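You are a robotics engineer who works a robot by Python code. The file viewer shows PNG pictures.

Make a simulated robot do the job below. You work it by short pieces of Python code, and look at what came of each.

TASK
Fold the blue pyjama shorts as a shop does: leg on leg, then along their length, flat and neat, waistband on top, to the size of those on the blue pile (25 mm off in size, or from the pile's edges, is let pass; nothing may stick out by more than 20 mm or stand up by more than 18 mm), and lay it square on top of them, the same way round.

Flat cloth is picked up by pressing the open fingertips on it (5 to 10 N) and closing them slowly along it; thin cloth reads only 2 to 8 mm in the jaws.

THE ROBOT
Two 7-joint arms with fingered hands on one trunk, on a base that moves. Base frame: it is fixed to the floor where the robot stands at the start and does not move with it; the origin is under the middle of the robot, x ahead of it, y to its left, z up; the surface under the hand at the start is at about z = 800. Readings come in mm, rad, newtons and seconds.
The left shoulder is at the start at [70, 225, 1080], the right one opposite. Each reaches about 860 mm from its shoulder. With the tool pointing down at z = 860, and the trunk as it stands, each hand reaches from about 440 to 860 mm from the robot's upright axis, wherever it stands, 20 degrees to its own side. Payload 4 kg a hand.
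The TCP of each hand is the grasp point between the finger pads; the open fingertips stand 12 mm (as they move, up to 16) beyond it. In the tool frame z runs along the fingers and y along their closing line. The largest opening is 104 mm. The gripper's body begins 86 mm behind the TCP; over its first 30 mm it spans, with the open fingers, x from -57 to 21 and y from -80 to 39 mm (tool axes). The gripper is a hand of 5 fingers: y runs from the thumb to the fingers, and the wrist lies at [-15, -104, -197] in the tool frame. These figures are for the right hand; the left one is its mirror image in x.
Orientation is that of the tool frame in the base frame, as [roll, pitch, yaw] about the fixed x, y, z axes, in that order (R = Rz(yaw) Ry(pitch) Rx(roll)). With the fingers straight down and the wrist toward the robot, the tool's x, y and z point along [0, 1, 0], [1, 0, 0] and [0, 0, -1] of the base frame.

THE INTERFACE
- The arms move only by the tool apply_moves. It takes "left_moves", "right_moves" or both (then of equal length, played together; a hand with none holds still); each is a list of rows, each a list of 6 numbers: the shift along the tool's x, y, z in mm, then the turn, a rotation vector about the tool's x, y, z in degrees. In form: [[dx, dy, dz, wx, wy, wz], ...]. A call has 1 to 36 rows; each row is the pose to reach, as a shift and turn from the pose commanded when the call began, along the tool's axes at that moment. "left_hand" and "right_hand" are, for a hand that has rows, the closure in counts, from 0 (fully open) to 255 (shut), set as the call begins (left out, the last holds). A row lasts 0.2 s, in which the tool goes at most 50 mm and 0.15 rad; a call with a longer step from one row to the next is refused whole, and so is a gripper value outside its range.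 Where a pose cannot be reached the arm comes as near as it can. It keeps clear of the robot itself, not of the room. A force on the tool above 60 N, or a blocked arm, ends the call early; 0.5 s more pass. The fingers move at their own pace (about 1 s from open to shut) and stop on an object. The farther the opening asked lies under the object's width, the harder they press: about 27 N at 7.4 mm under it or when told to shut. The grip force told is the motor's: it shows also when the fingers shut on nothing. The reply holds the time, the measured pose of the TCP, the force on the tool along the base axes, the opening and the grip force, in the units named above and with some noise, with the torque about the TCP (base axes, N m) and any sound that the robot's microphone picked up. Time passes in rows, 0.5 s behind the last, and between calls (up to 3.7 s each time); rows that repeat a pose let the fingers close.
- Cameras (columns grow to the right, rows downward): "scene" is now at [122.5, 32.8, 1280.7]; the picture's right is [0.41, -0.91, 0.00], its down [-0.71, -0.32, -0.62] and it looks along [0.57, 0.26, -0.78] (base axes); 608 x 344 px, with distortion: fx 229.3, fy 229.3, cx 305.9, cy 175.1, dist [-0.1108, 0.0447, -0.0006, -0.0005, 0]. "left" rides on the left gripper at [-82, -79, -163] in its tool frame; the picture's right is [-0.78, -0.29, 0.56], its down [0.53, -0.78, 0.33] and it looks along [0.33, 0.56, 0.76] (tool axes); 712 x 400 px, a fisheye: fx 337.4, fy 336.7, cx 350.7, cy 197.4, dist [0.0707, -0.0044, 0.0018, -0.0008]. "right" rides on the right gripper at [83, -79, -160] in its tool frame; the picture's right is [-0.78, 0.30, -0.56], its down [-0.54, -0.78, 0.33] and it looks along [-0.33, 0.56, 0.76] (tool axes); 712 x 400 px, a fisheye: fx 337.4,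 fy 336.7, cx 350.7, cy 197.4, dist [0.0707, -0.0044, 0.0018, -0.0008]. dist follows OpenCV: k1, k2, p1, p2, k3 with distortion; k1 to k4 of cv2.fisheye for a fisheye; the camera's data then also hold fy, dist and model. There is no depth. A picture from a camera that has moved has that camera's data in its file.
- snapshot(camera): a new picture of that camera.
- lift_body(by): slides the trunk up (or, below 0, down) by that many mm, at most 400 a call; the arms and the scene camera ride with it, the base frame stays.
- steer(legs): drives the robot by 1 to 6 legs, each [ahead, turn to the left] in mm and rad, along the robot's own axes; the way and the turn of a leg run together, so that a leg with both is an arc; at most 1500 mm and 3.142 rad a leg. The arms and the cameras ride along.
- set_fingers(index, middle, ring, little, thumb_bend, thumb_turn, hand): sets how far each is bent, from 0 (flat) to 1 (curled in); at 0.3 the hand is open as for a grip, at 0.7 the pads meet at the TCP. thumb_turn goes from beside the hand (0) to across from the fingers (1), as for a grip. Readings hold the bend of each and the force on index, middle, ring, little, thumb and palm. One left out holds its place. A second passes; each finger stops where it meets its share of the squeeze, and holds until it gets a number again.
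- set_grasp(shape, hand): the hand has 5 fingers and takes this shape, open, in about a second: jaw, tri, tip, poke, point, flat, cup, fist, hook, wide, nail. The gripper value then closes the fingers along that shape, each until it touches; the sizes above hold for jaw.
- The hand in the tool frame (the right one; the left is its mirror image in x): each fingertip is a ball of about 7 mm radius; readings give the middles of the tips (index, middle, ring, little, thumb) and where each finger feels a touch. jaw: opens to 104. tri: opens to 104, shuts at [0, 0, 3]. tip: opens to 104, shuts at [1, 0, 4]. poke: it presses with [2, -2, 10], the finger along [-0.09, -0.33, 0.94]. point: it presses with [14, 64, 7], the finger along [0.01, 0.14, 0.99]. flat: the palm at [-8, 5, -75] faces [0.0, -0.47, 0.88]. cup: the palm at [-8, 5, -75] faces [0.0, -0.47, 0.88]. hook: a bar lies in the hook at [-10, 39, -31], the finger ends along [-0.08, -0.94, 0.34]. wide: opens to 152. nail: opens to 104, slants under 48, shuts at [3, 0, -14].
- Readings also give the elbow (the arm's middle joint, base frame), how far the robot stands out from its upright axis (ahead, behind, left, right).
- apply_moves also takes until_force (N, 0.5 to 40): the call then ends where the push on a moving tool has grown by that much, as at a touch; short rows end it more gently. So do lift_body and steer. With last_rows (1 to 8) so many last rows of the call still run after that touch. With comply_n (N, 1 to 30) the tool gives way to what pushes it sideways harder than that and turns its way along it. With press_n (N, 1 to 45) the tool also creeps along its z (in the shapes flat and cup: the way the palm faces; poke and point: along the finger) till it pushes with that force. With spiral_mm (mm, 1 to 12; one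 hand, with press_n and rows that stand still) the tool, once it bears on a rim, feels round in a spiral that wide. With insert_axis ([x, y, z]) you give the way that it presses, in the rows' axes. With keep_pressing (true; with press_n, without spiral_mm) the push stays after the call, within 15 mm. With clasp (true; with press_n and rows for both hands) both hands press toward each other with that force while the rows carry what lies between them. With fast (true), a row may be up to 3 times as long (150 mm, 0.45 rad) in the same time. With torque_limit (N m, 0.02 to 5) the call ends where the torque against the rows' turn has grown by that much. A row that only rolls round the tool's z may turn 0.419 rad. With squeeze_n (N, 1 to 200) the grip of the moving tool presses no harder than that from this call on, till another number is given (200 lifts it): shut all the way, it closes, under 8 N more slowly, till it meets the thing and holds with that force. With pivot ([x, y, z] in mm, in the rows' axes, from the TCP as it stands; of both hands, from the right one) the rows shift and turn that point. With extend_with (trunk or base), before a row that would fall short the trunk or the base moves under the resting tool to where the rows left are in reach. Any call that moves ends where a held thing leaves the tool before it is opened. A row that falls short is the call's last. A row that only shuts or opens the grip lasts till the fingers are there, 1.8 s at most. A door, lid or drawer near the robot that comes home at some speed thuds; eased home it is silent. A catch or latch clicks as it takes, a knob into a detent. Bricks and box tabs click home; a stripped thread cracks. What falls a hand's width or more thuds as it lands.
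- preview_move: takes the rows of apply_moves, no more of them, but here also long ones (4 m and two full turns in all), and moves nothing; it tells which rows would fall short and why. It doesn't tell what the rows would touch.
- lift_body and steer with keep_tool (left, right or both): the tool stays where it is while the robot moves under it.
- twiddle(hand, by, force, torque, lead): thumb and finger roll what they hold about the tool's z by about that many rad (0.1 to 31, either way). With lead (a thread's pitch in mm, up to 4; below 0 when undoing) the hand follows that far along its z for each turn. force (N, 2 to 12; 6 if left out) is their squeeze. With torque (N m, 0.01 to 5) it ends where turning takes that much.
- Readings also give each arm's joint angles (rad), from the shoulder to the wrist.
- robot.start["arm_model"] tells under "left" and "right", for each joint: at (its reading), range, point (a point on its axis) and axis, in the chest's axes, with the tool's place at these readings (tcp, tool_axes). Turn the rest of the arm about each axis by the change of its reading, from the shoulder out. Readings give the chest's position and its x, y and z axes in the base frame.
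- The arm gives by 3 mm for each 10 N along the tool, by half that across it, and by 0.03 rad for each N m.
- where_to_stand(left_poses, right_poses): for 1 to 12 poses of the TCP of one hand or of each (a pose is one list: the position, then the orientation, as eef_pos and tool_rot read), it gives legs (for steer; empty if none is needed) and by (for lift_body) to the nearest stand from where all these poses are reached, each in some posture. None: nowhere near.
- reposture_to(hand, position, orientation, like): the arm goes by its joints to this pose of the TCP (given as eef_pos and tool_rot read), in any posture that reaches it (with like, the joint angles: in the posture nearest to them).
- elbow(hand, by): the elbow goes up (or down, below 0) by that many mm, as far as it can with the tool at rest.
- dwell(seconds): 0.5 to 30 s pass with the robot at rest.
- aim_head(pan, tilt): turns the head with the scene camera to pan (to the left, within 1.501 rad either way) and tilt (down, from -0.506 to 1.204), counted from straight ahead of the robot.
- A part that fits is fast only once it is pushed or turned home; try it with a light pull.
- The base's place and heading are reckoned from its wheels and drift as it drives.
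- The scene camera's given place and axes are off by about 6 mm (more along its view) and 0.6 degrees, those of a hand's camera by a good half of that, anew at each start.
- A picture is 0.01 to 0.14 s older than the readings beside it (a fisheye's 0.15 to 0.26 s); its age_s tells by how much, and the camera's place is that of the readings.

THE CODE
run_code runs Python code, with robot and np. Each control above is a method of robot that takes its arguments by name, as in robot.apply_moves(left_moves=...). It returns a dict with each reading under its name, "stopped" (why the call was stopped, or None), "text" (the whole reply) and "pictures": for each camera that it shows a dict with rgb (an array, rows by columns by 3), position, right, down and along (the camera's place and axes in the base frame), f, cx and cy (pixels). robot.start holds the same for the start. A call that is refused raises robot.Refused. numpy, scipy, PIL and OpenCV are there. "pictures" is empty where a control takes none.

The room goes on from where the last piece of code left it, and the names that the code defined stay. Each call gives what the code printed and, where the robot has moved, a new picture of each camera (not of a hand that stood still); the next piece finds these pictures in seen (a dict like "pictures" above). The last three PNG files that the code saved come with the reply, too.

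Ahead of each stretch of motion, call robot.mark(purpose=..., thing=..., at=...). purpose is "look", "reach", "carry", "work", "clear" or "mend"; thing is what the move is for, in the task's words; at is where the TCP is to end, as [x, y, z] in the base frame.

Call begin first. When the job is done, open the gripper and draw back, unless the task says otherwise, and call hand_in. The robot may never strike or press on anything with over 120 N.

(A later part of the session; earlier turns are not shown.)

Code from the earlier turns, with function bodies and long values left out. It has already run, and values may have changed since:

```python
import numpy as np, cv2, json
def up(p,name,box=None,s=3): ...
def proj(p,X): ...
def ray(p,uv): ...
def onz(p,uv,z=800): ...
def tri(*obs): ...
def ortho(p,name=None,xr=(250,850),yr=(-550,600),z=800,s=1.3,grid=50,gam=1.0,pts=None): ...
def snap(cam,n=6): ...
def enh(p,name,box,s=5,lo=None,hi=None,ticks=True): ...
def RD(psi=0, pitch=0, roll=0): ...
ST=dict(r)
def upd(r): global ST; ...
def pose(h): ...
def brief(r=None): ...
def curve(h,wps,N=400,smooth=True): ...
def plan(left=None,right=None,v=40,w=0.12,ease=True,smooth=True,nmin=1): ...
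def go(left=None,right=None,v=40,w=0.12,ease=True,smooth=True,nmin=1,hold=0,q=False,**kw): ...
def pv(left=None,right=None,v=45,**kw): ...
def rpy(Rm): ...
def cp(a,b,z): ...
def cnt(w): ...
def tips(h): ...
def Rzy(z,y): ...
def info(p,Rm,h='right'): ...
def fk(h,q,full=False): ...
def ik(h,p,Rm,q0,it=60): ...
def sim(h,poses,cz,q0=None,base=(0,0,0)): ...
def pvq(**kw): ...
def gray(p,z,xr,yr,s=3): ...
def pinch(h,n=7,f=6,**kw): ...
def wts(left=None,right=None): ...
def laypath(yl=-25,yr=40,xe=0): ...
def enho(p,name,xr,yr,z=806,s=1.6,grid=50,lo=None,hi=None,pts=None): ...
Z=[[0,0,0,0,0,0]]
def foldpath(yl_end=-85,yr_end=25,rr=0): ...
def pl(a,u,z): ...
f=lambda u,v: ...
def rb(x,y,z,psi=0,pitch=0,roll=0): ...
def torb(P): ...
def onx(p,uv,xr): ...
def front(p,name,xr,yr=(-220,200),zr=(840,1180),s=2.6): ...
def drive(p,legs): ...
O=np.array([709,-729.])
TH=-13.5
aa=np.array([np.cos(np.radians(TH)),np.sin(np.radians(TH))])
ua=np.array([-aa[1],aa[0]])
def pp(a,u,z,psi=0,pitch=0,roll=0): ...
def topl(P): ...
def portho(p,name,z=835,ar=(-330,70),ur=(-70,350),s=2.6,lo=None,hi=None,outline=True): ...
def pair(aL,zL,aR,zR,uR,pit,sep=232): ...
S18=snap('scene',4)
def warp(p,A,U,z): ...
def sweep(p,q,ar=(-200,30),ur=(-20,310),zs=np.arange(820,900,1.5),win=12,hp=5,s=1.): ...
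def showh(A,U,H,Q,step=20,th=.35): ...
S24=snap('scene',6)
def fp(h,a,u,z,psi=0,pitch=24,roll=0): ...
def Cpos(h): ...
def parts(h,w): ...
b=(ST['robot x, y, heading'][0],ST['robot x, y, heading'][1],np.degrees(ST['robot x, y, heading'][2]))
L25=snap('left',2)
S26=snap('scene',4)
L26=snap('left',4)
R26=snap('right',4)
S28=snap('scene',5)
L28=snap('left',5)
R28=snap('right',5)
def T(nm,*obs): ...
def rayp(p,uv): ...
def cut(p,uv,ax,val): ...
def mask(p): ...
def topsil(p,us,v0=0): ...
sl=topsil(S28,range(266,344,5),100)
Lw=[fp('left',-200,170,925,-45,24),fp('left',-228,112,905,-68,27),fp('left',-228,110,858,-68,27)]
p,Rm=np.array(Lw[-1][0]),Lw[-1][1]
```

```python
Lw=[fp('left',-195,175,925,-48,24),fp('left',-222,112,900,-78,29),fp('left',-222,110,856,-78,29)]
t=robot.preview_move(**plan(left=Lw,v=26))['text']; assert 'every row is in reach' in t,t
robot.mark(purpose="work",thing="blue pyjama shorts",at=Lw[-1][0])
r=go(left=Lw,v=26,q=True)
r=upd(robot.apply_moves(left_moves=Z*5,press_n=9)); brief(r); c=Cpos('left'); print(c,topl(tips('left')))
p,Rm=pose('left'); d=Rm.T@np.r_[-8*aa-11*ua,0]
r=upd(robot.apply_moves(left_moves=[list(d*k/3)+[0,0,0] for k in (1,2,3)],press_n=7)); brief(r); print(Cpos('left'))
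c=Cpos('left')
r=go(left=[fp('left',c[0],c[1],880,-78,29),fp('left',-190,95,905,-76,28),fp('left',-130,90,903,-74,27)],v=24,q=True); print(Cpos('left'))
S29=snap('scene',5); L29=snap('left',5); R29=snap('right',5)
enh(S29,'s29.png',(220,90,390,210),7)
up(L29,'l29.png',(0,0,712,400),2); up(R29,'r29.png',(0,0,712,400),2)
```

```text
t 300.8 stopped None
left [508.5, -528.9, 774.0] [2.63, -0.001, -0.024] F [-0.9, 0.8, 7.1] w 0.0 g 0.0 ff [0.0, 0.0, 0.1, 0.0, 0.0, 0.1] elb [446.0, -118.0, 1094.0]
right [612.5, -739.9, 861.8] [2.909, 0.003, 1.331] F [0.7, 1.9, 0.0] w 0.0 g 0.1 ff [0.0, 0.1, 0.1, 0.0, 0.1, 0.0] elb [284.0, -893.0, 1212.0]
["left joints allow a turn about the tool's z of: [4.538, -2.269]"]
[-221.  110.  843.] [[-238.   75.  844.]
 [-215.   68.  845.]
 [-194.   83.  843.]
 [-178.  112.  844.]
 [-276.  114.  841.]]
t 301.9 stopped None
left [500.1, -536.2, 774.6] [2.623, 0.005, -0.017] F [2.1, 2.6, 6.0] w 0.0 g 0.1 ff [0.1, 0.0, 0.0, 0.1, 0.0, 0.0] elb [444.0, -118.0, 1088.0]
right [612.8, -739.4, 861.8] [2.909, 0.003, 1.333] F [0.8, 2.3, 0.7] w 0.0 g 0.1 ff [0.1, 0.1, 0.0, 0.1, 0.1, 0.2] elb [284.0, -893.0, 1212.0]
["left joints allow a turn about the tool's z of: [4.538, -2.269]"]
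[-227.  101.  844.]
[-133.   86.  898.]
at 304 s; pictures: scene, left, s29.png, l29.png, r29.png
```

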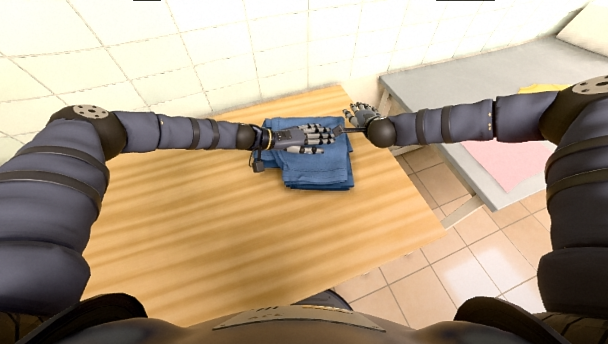

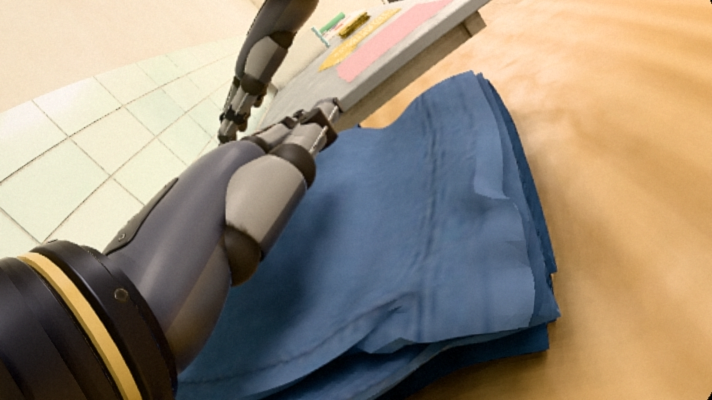

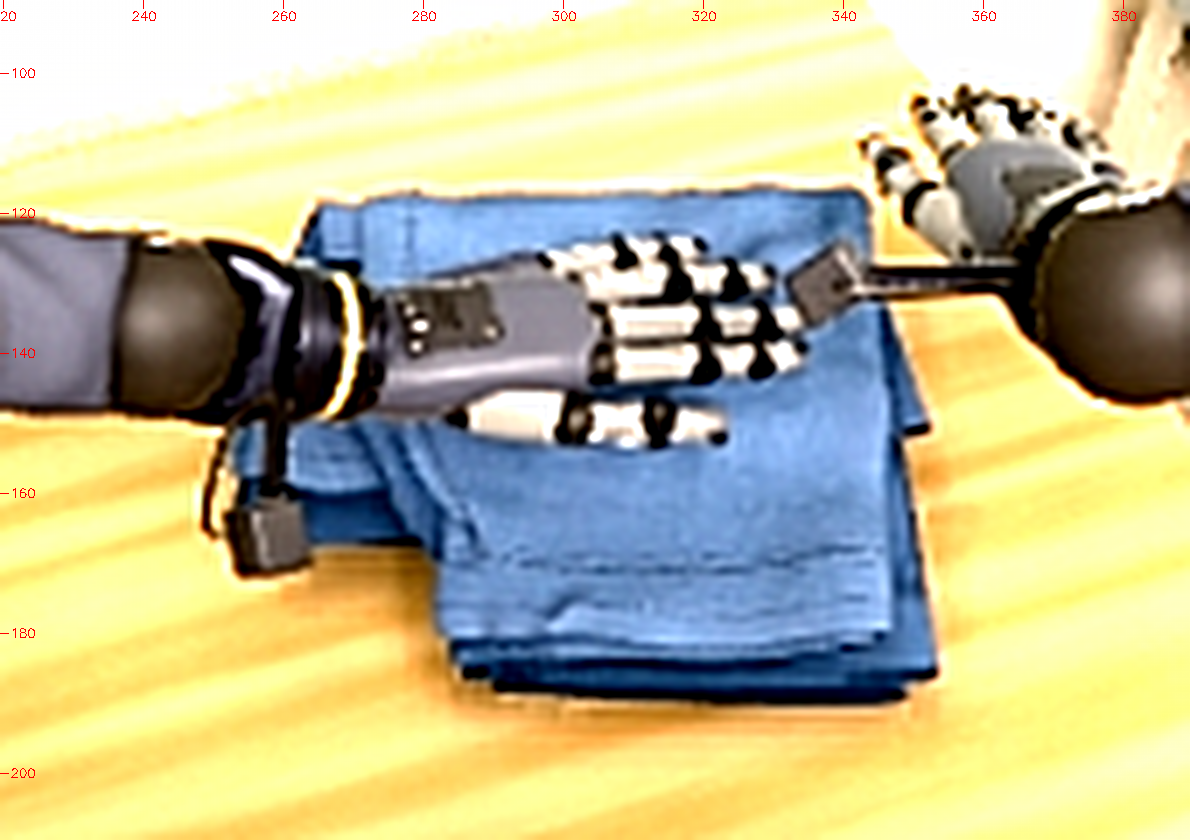

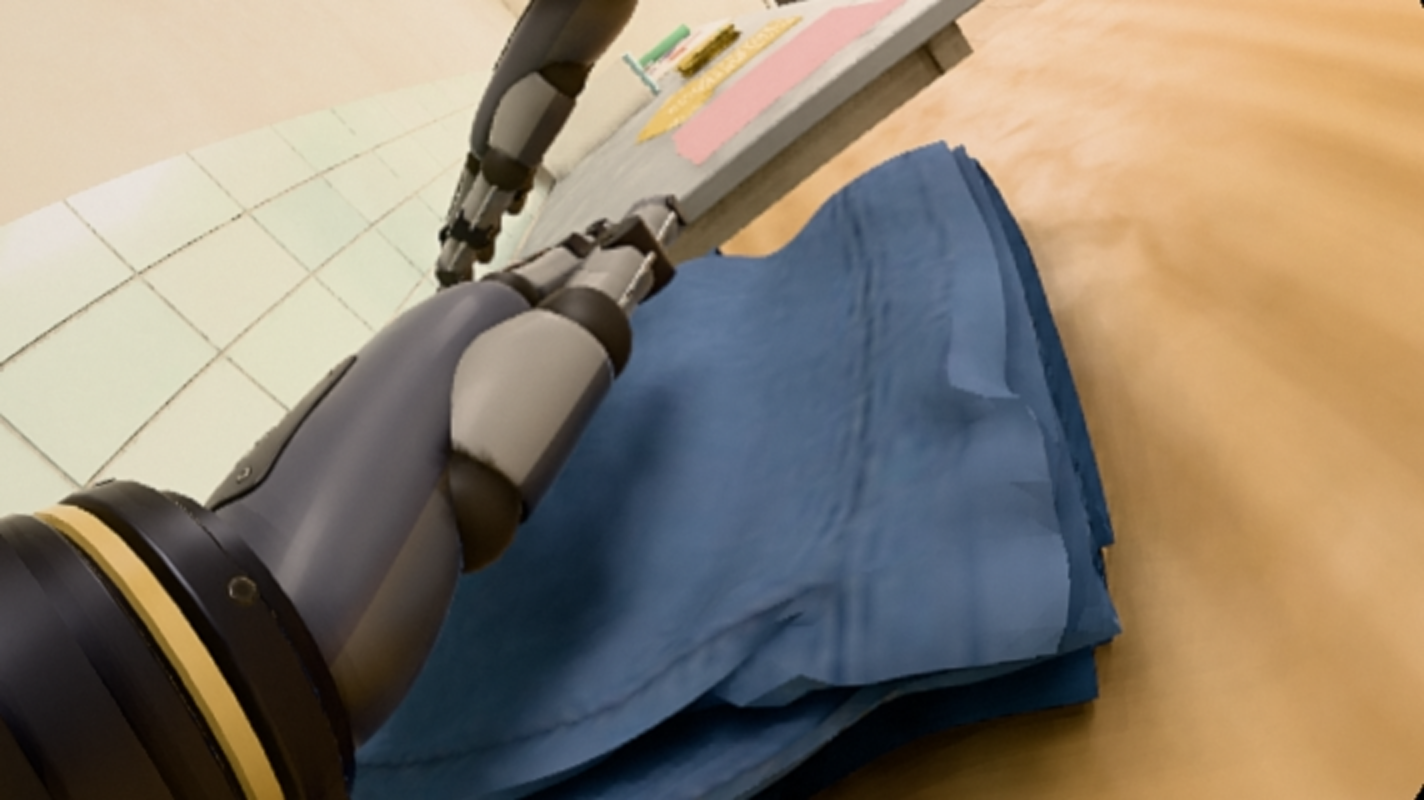

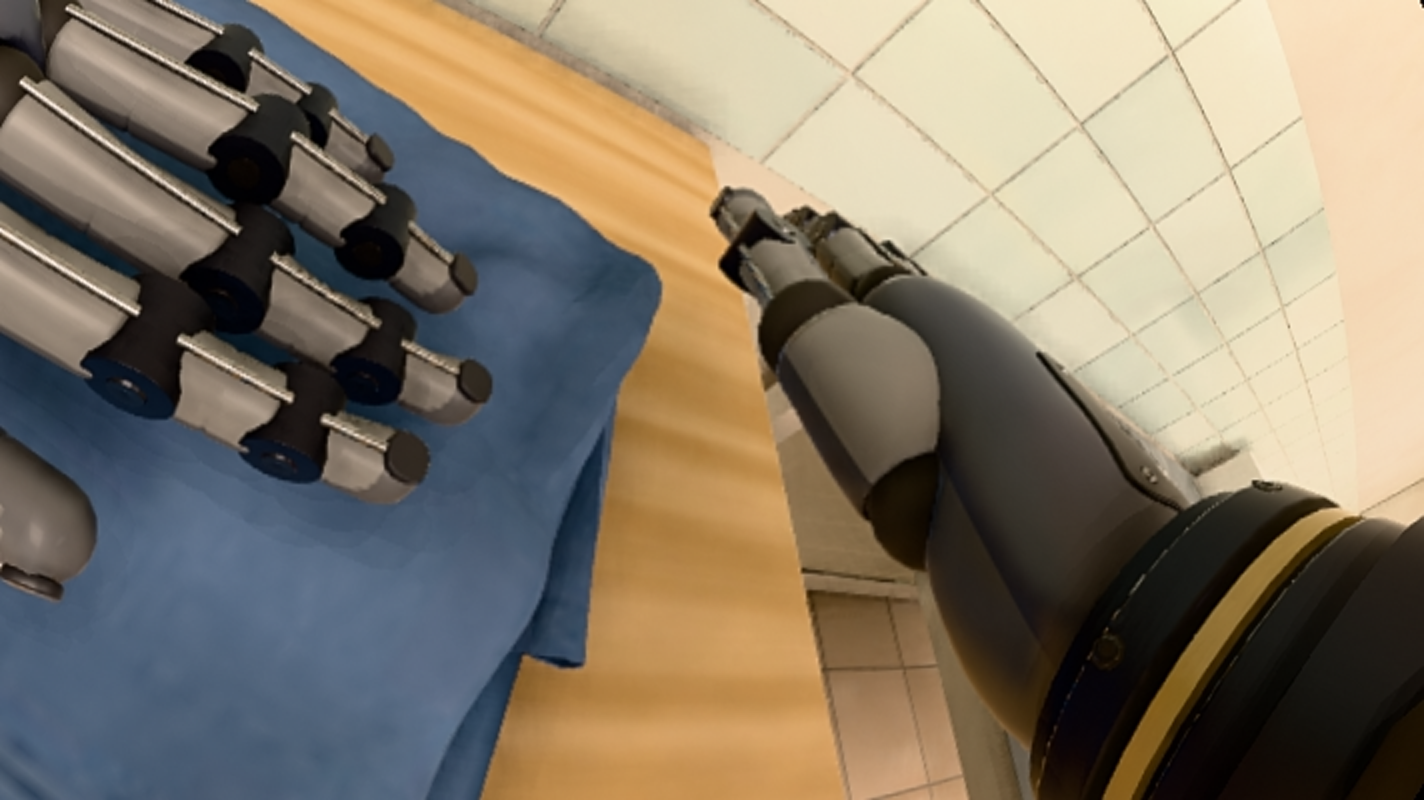

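```python
robot.mark(purpose="work",thing="blue pyjama shorts",at=fp('left',-125,62,850,-74,27)[0])
r=go(left=[fp('left',-127,66,885,-74,27),fp('left',-125,62,858,-74,27)],v=20,q=True)
r=upd(robot.apply_moves(left_moves=Z*5,press_n=12)); brief(r); c=Cpos('left'); print(c,topl(tips('left')))
robot.mark(purpose="work",thing="blue pyjama shorts",at=fp('left',-125,205,850,-60,26)[0])
r=go(left=[fp('left',c[0],c[1]+4,888,-74,27),fp('left',-125,195,895,-62,26),fp('left',-125,205,858,-60,26)],v=30,q=True)
r=upd(robot.apply_moves(left_moves=Z*5,press_n=12)); brief(r); c=Cpos('left'); print(c,topl(tips('left')))
r=go(left=[fp('left',c[0],c[1]+3,885,-60,26),fp('left',-140,290,910,-45,20),fp('left',-160,335,905,-40,15)],v=26,q=True); print(Cpos('left'))
S30=snap('scene',5); L30=snap('left',5); R30=snap('right',5)
enh(S30,'s30.png',(220,90,390,210),7)
up(L30,'l30.png',(0,0,712,400),2); up(R30,'r30.png',(0,0,712,400),2)
```

```text
t 306.6 stopped None
left [588.7, -595.8, 780.1] [2.667, -0.003, 0.049] F [-0.4, 2.8, 10.5] w 0.0 g 0.0 ff [0.1, 0.0, 0.0, 0.1, 0.1, 0.1] elb [468.0, -207.0, 1103.0]
right [611.9, -739.5, 862.2] [2.909, 0.003, 1.331] F [-0.4, 1.0, -0.7] w 0.0 g 0.3 ff [0.1, 0.0, 0.0, 0.0, 0.0, 0.0] elb [284.0, -893.0, 1211.0]
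["left joints allow a turn about the tool's z of: [1.047, -2.269]"]
[-124.   63.  848.] [[-139.   26.  848.]
 [-113.   22.  847.]
 [ -96.   38.  847.]
 [ -81.   68.  848.]
 [-179.   63.  848.]]
t 310.3 stopped None
left [610.9, -461.1, 781.0] [2.674, -0.006, 0.289] F [0.1, -1.9, 8.5] w 95.9 g 0.0 ff [0.0, 0.0, 0.0, 0.1, 0.0, 0.0] elb [433.0, -81.0, 1100.0]
right [611.7, -740.0, 862.2] [2.909, 0.002, 1.331] F [-1.1, 2.1, -1.4] w 0.0 g 0.1 ff [0.0, 0.1, 0.1, 0.0, 0.0, 0.1] elb [284.0, -893.0, 1212.0]
["left joints allow a turn about the tool's z of: [4.712, -2.618]"]
[-126.  205.  848.] [[-131.  166.  848.]
 [-106.  167.  847.]
 [ -91.  188.  848.]
 [ -85.  221.  849.]
 [-179.  191.  849.]]
[-159.  335.  901.]
at 313 s; pictures: scene, left, s30.png, l30.png, r30.png
```

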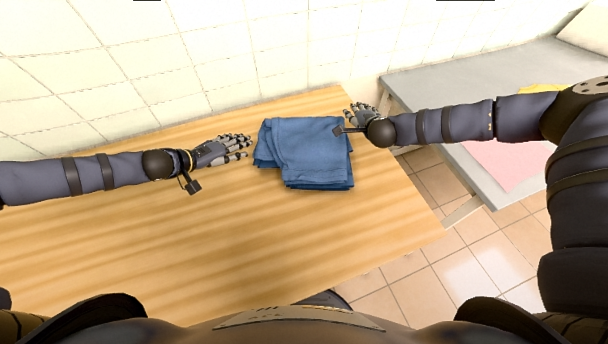

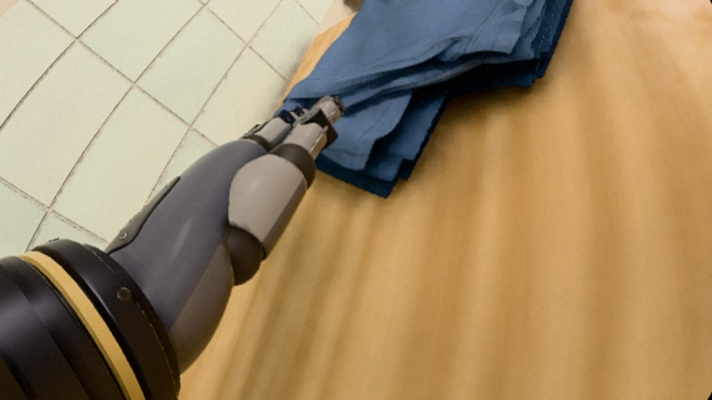

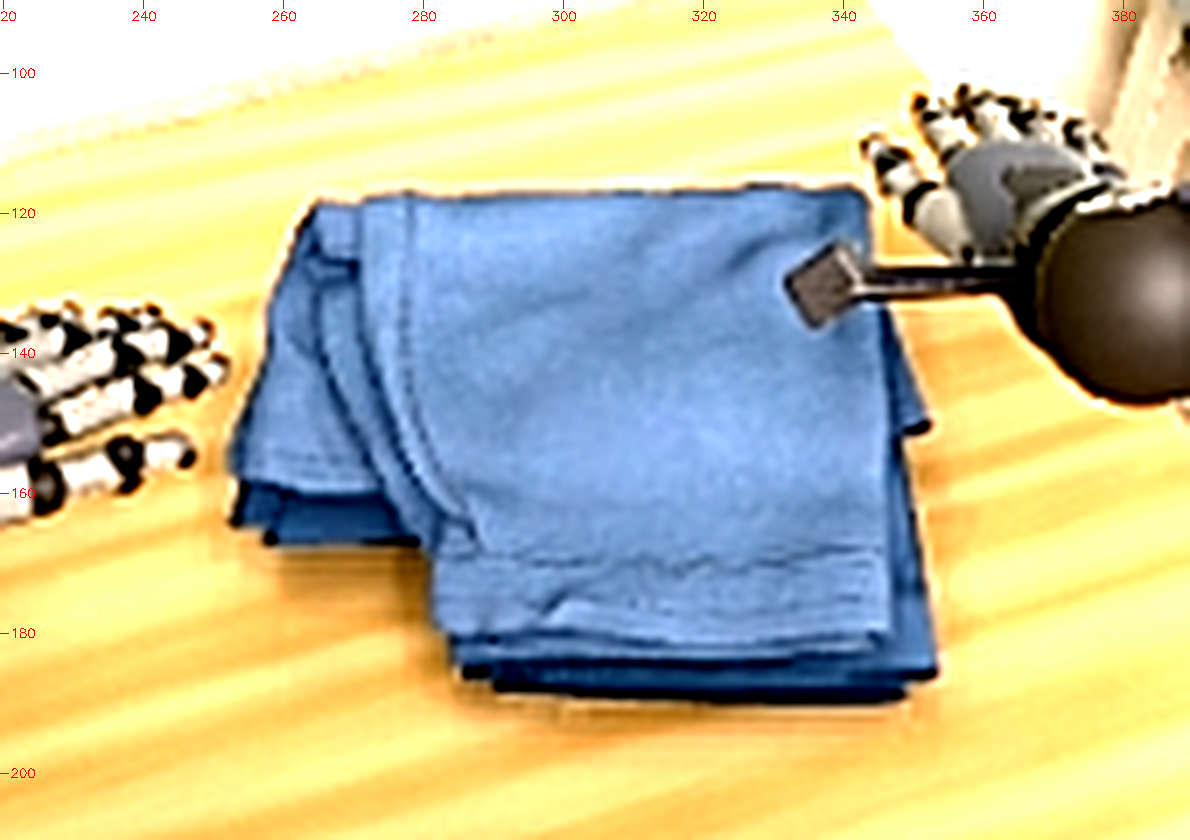

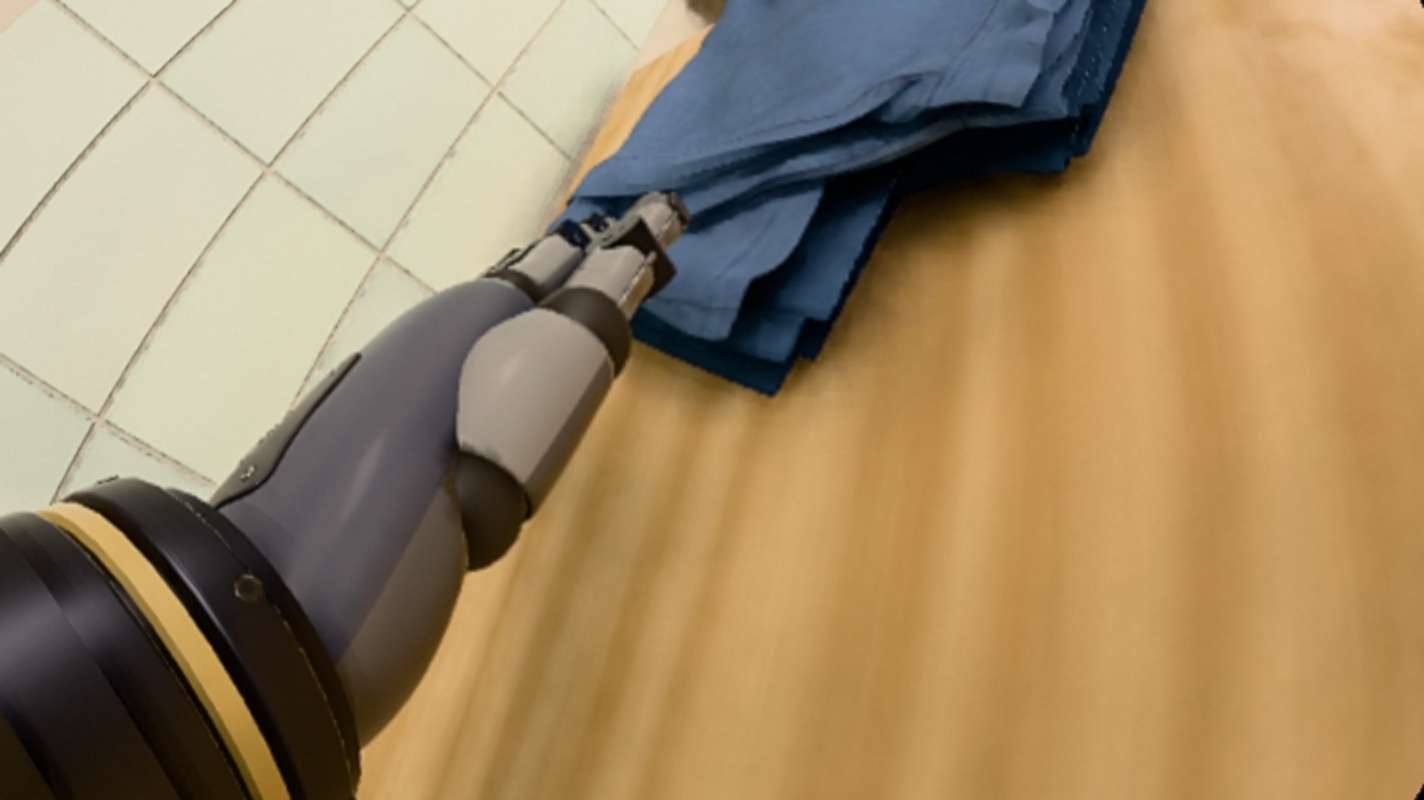

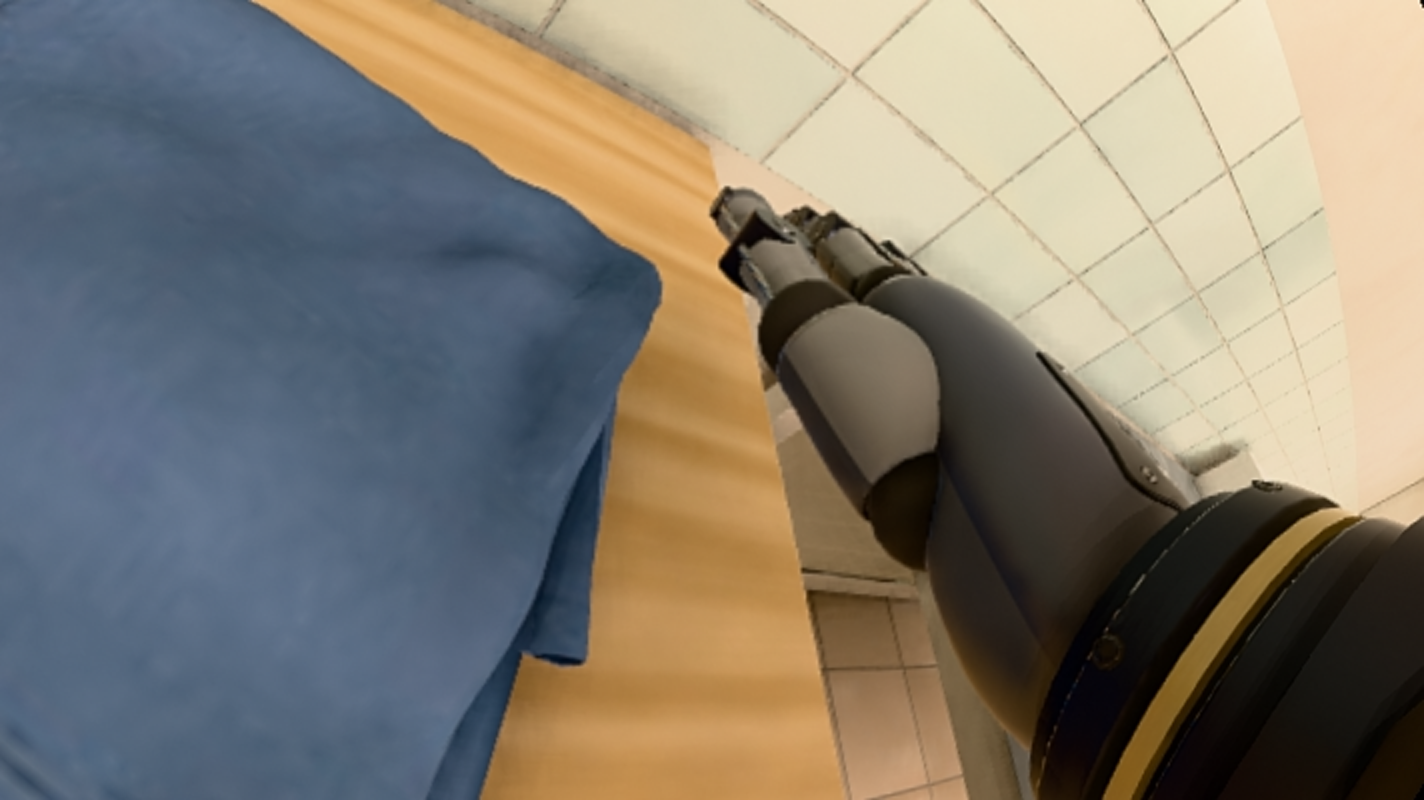

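```python
enh(L30,'l30.png',(270,0,590,210),4.2)
enh(L28,'l28.png',(280,190,460,330),7)
print(topl(L30['position']))
```

```text
[-358.  372.  980.]
at 313 s; pictures: l30.png, l28.png
```

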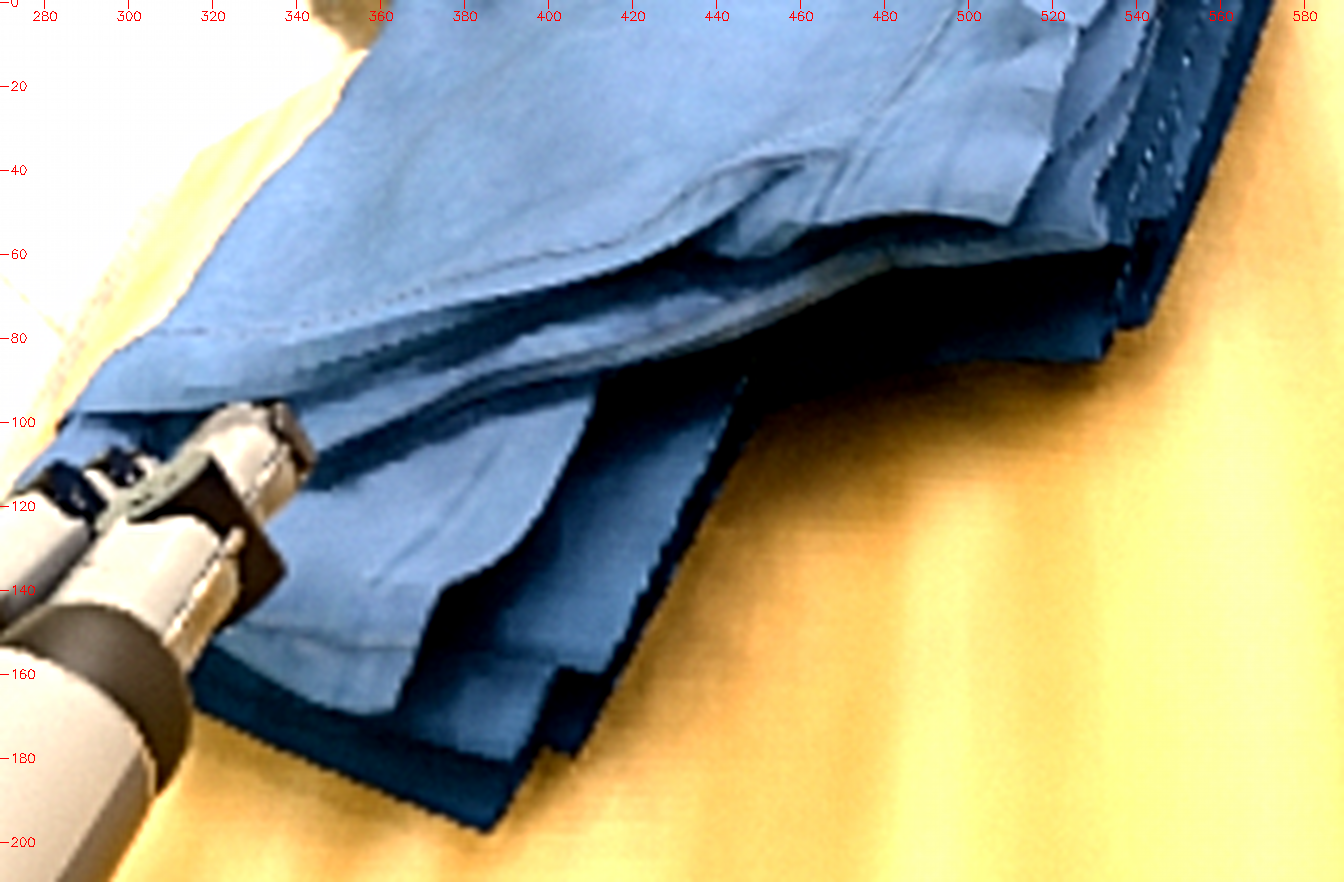

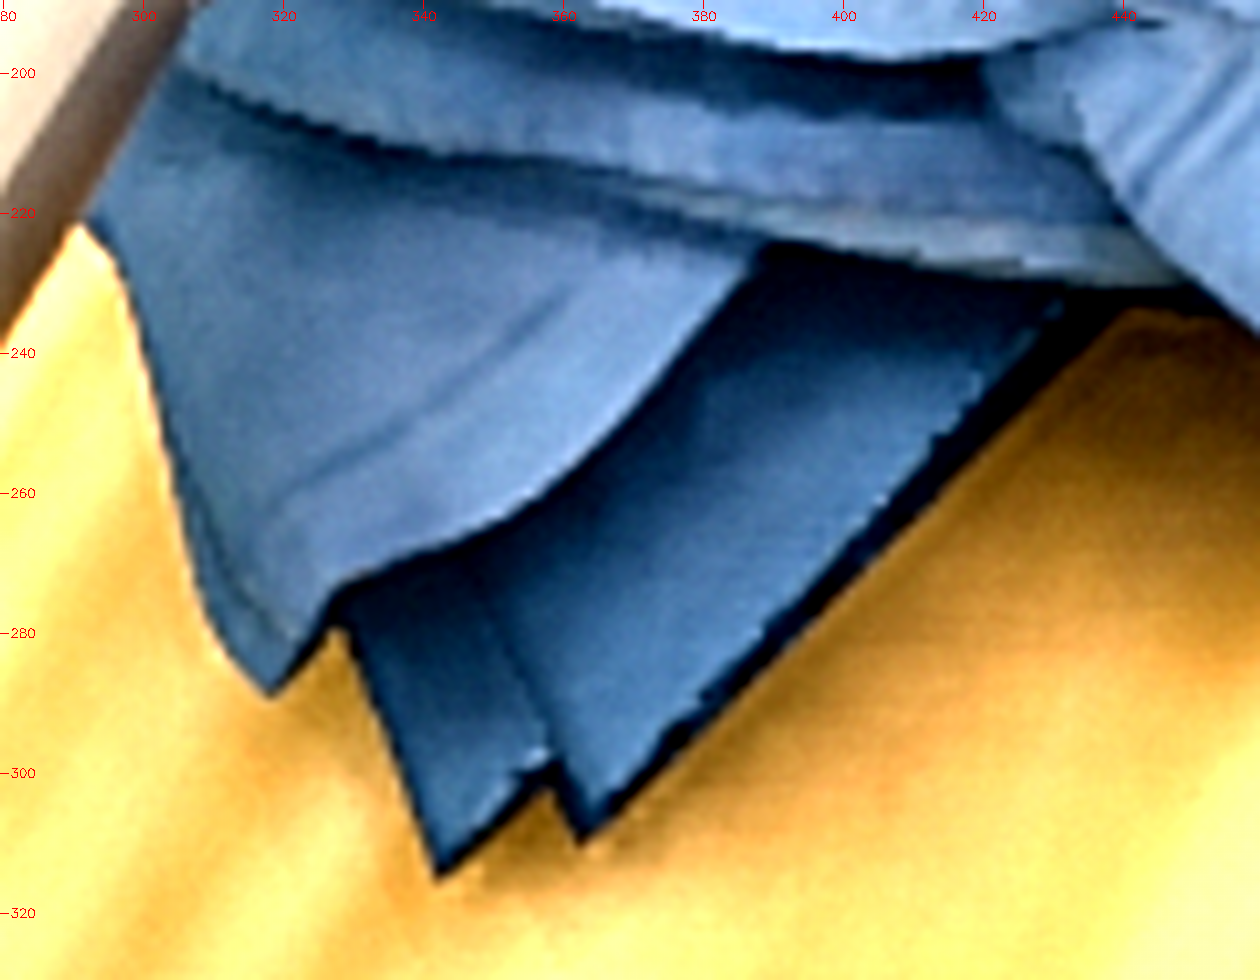

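```python
T('pile inner top',(L28,(362,307)),(L30,(413,159)))
T('pile outer top',(L28,(342,312)),(L30,(391.5,180)))
T('our hem L',(L28,(318,289)),(L30,(363,169)))
print(cut(L30,(385,197),2,801),cut(L30,(406,179),2,812),cut(L30,(531,85),2,801))
T('waist L up',(L29,(528,327)),(L30,(510.5,53)))
T('waist L low',(L29,(560,316)),(L30,(533,57)))
T('notch',(L29,(402,306)),(L30,(461,38.5)))
T('bump',(L29,(475,192)),(S30,(299.5,175)))
print('hem R',[cut(R30,(293,331),2,z).tolist() for z in(830,840)],'pile edge',[cut(R30,uv,2,827).tolist() for uv in((261,328),(250,365),(241,398))])
print('waist edge',[cut(R30,uv,2,850).tolist() for uv in((330,145),(310,195),(290,225),(275,270),(262,315),(235,350),(217,395))])
```

```text
pile inner top [-195.  277.  822.] [1.1, 1.1]
pile outer top [-180.  295.  817.] [1.0, 1.0]
our hem L [-161.  296.  831.] [1.6, 1.6]
[-168.  303.  801.] [-190.  289.  812.] [-251.  185.  801.]
waist L up [-254.  195.  842.] [2.3, 2.3]
waist L low [-263.  188.  831.] [1.0, 1.0]
notch [-209.  178.  846.] [2.3, 2.3]
bump [-250.  152.  864.] [0.5, 0.5]
hem R [[-131.0, -25.0, 830.0], [-135.0, -20.0, 840.0]] pile edge [[-136.0, -7.0, 827.0], [-158.0, -8.0, 827.0], [-176.0, -9.0, 827.0]]
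waist edge [[8.0, -2.0, 850.0], [-51.0, -1.0, 850.0], [-81.0, 5.0, 850.0], [-113.0, 4.0, 850.0], [-139.0, 2.0, 850.0], [-161.0, 9.0, 850.0], [-182.0, 10.0, 850.0]]
at 313 s; pictures: none, as the robot has not moved
```

```python
def tp(c,a,u,z,psi,pitch,roll=0):
    Rm=RD(TH+psi,pitch,roll); return ((np.array(pl(a,u,z))-Rm@np.array(c,float)).tolist(),Rm)
ML=np.mean(np.array(ST['left_fingertips'])[:2],0); TR=np.array(ST['right_fingertips'])[4]; print(ML,TR)
Lw=[tp(ML,-143,283,865,-60,8),tp(ML,-143,280,840,-60,8)]
Rw=[tp(TR,-120,-8,875,0,14,-12),tp(TR,-120,-5,846,0,14,-12)]
parts('left',Lw[-1]); parts('right',Rw[-1])
pvq(left=Lw+[tp(ML,-161,262,830,-60,8)],right=Rw+[tp(TR,-120,14,836,0,14,-12)],v=22)
_=portho(R30,'r30o.png',z=835,ar=(-220,30),ur=(-60,100),s=4.5)
```

```text
[ -0.9  101.05 -21.7 ] [ 40.3  57.4 -47.5]
left cam [-312.  411.  954.] wrist [-243.  485.  985.] tips [[-156.0, 279.0, 841.0], [-130.0, 281.0, 839.0], [-116.0, 301.0, 842.0], [-109.0, 332.0, 850.0], [-200.0, 301.0, 859.0]]
right cam [-277.   60.  913.] wrist [-315.  -28.  960.] tips [[-79.0, -37.0, 839.0], [-68.0, -61.0, 842.0], [-80.0, -81.0, 848.0], [-105.0, -101.0, 858.0], [-120.0, -5.0, 846.0]]
8 ['every row is in reach']
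at 313 s; pictures: scene, r30o.png
```

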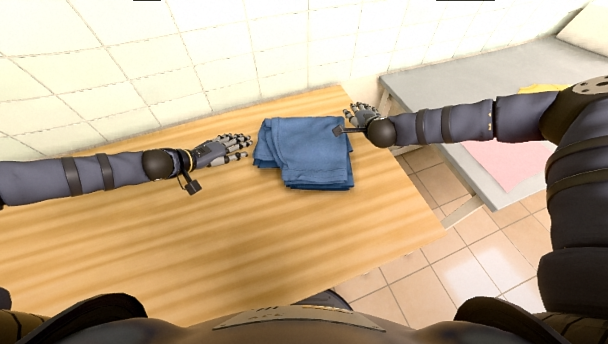

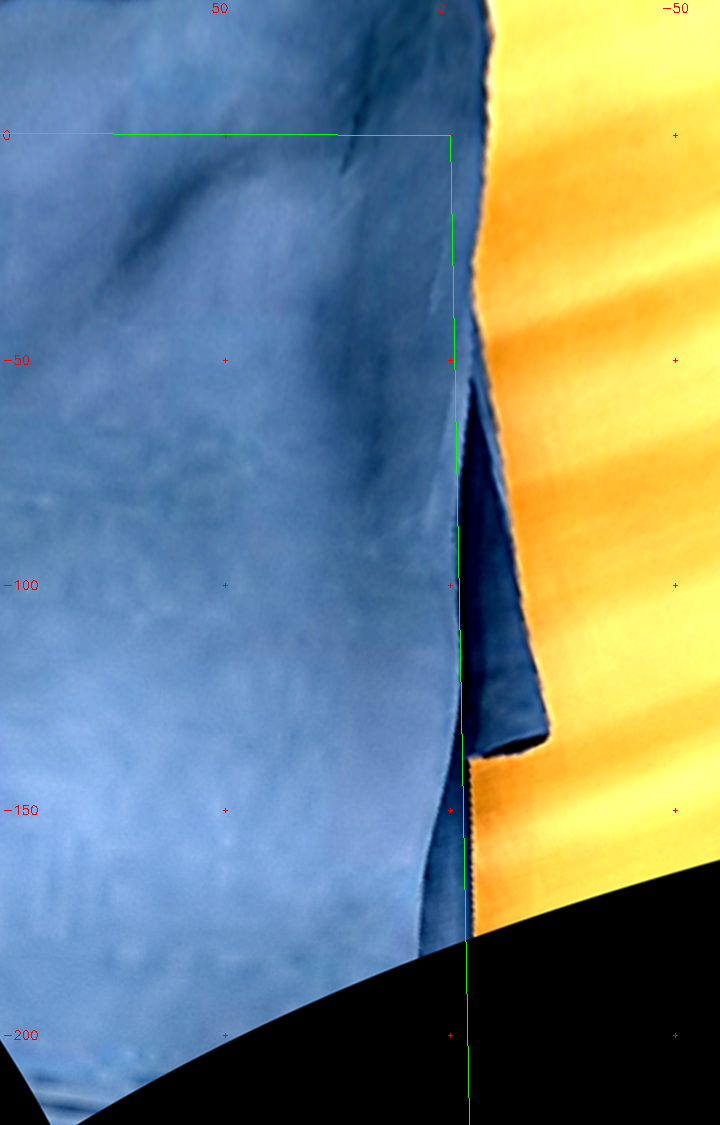

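```python
robot.mark(purpose="work",thing="blue pyjama shorts",at=tp(ML,-161,262,832,-60,8)[0])
Lw=[tp(ML,-143,284,865,-60,8),tp(ML,-143,281,838,-60,8)]
Rw=[tp(TR,-120,-14,872,0,14,-12),tp(TR,-120,-6,843,0,14,-12)]
r=go(left=Lw,right=Rw,v=20,q=True); print(topl(tips('left'))[:2],topl(tips('right'))[4])
r=upd(robot.apply_moves(left_moves=Z*3,right_moves=Z*3,press_n=4.5)); brief(r); print(topl(tips('left'))[:2],topl(tips('right'))[4])
def shift(h,da,du,n,dz=0):
    p,Rm=pose(h); d=Rm.T@np.r_[da*aa+du*ua,dz]; return [list((d*k/n).round(2))+[0,0,0] for k in range(1,n+1)]
r=upd(robot.apply_moves(left_moves=shift('left',-18,-19,5),right_moves=shift('right',0,23,5),press_n=4.5)); brief(r); print(topl(tips('left'))[:2],topl(tips('right'))[4])
S31=snap('scene',4); L31=snap('left',3); R31=snap('right',3)
enh(S31,'s31.png',(220,90,390,210),7)
enh(L31,'l31.png',(240,0,600,240),3.6); enh(R31,'r31.png',(220,0,520,260),3.8)
```

```text
[[-155.  279.  842.]
 [-129.  280.  840.]] [-120.   -5.  844.]
t 315.9 stopped None
left [609.1, -330.1, 803.0] [2.986, -0.002, 0.287] F [-1.7, -0.5, 4.4] w 0.0 g 0.2 ff [0.0, 0.0, 0.0, 0.1, 0.1, 0.0] elb [442.0, -51.0, 1214.0]
right [534.0, -742.4, 791.5] [2.898, 0.198, 1.283] F [1.7, 1.9, 2.4] w 0.0 g 0.1 ff [0.1, 0.0, 0.0, 0.0, 0.0, 0.0] elb [324.0, -844.0, 1213.0]
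["left joints allow a turn about the tool's z of: [5.061, -3.316]", "right joints allow a turn about the tool's z of: [5.585, 0.0]"]
[[-155.  279.  843.]
 [-129.  281.  841.]] [-120.   -5.  843.]
t 317.4 stopped None
left [588.7, -343.2, 802.8] [2.983, -0.002, 0.297] F [2.8, 1.0, 5.4] w 0.0 g 0.1 ff [0.1, 0.0, 0.0, 0.1, 0.0, 0.0] elb [438.0, -44.0, 1211.0]
right [538.1, -722.3, 788.7] [2.887, 0.189, 1.274] F [1.4, -1.5, 5.5] w 0.0 g 0.0 ff [0.1, 0.0, 0.0, 0.0, 0.0, 0.1] elb [332.0, -831.0, 1205.0]
["left joints allow a turn about the tool's z of: [4.887, -3.316]", "right joints allow a turn about the tool's z of: [5.585, 0.0]"]
[[-171.  262.  843.]
 [-146.  265.  839.]] [-121.   13.  842.]
at 318 s; pictures: scene, right, left, s31.png, l31.png, r31.png
```

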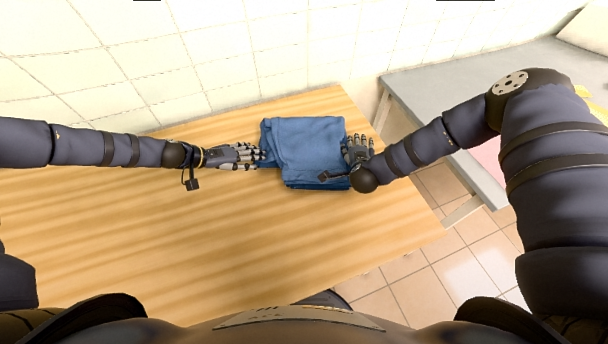

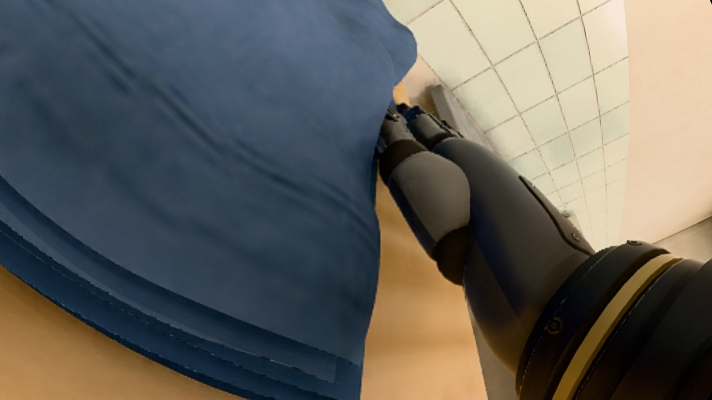

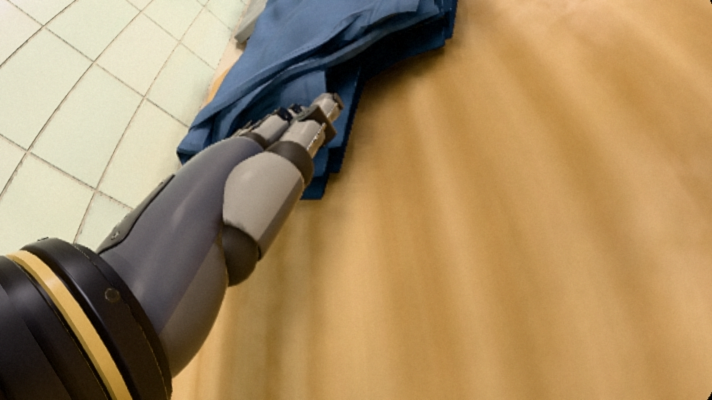

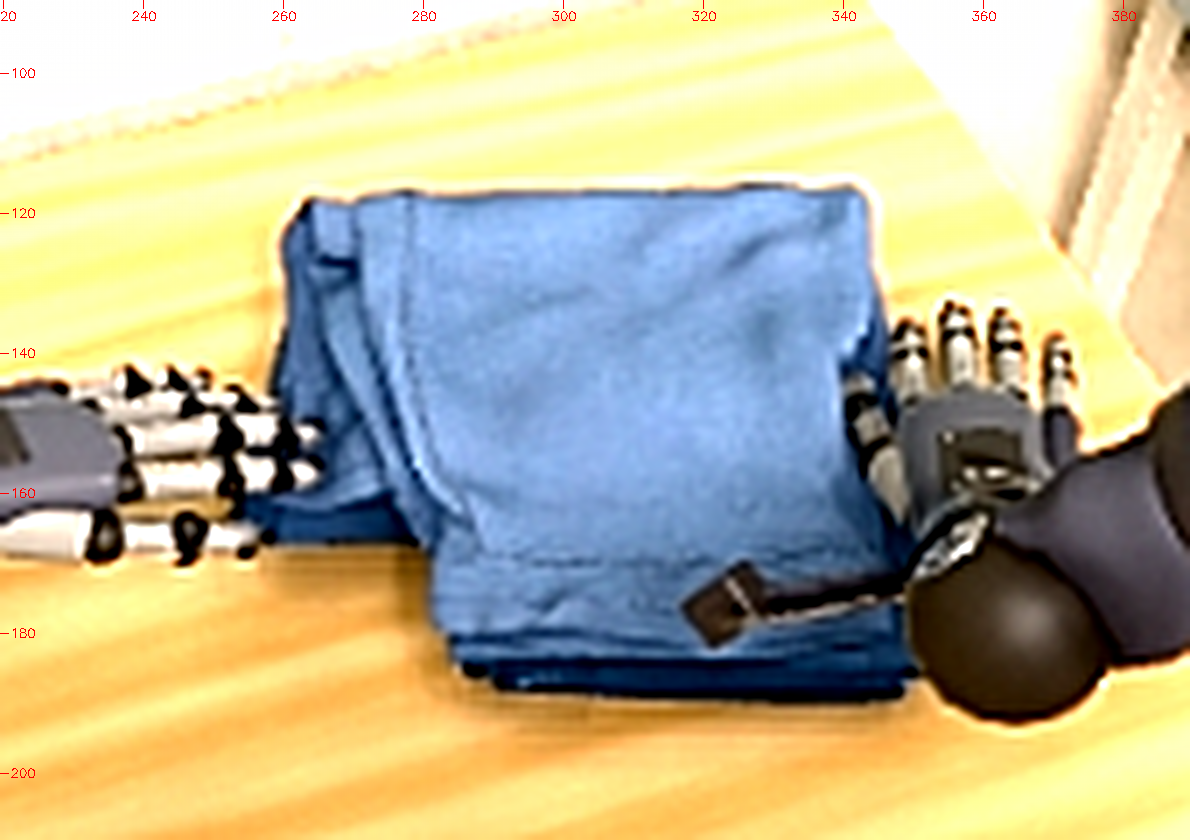

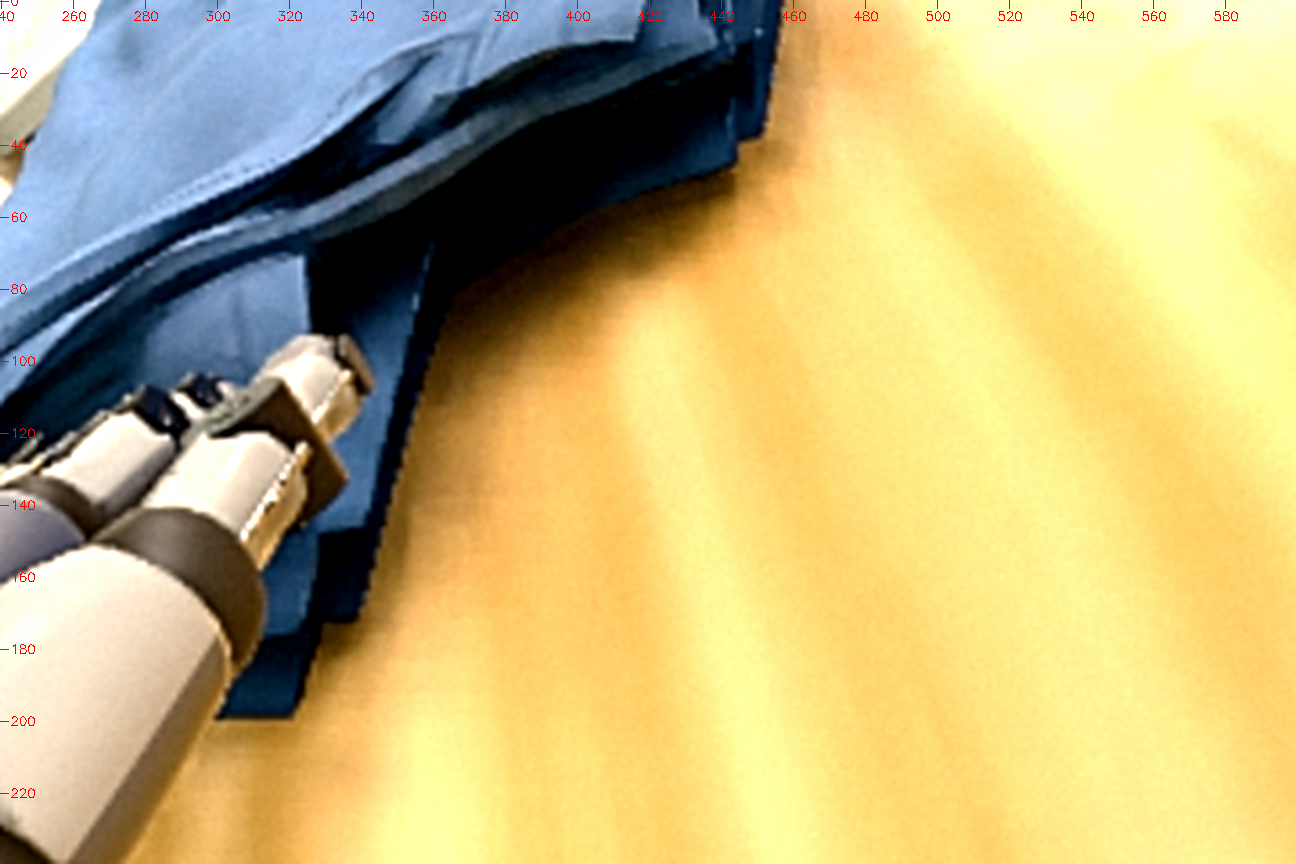

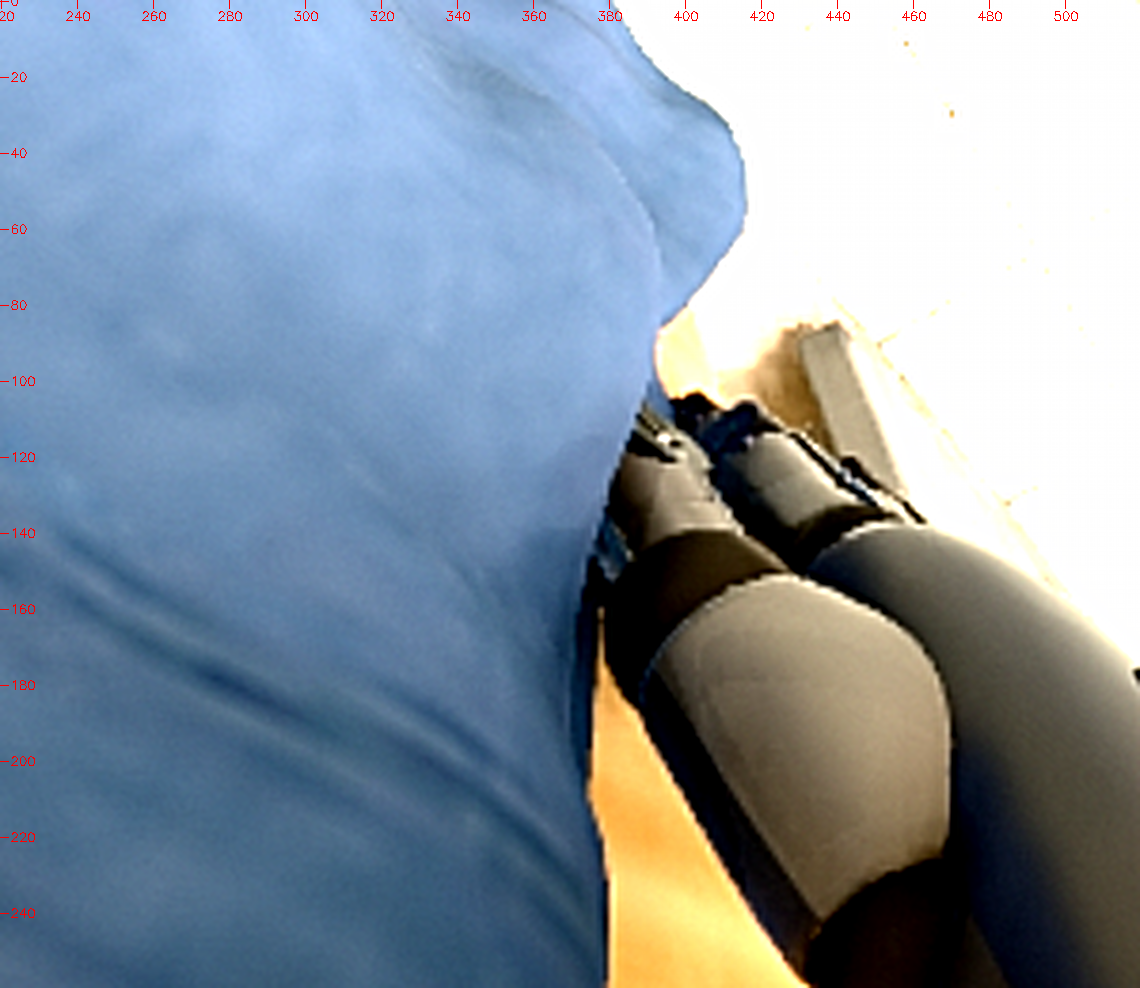

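```python
robot.mark(purpose="clear",thing="blue pyjama shorts",at=tp(ML,-165,345,895,-55,8)[0])
Lw=[tp(ML,-159,265,858,-60,8),tp(ML,-160,295,885,-58,8),tp(ML,-165,345,898,-55,8)]
Rw=[tp(TR,-121,9,855,0,14,-12),tp(TR,-118,-15,880,0,14,-8),tp(TR,-100,-40,925,0,12,-3)]
r=go(left=Lw,right=Rw,v=18)
S32=snap('scene',5); L32=snap('left',4); R32=snap('right',4)
_=portho(S32,'s32o.png',z=840,ar=(-350,70))
enh(L32,'l32.png',(240,0,600,240),3.6); up(R32,'r32.png',(0,0,712,400),2)
```

```text
t 319.8 stopped None
left [593.3, -265.1, 859.8] [3.023, 0.002, 0.365] F [-1.7, -0.9, -1.0] w 0.0 g 0.0 ff [0.1, 0.0, 0.0, 0.0, 0.0, 0.0] elb [392.0, 10.0, 1255.0]
right [548.6, -772.8, 867.2] [2.939, 0.062, 1.336] F [0.7, 2.8, -1.6] w 0.0 g 0.0 ff [0.0, 0.0, 0.0, 0.0, 0.1, 0.0] elb [251.0, -921.0, 1240.0]
["left joints allow a turn about the tool's z of: [5.76, 0.0]", "right joints allow a turn about the tool's z of: [5.411, -0.873]"]
at 320 s; pictures: scene, right, left, s32o.png, l32.png, r32.png
```

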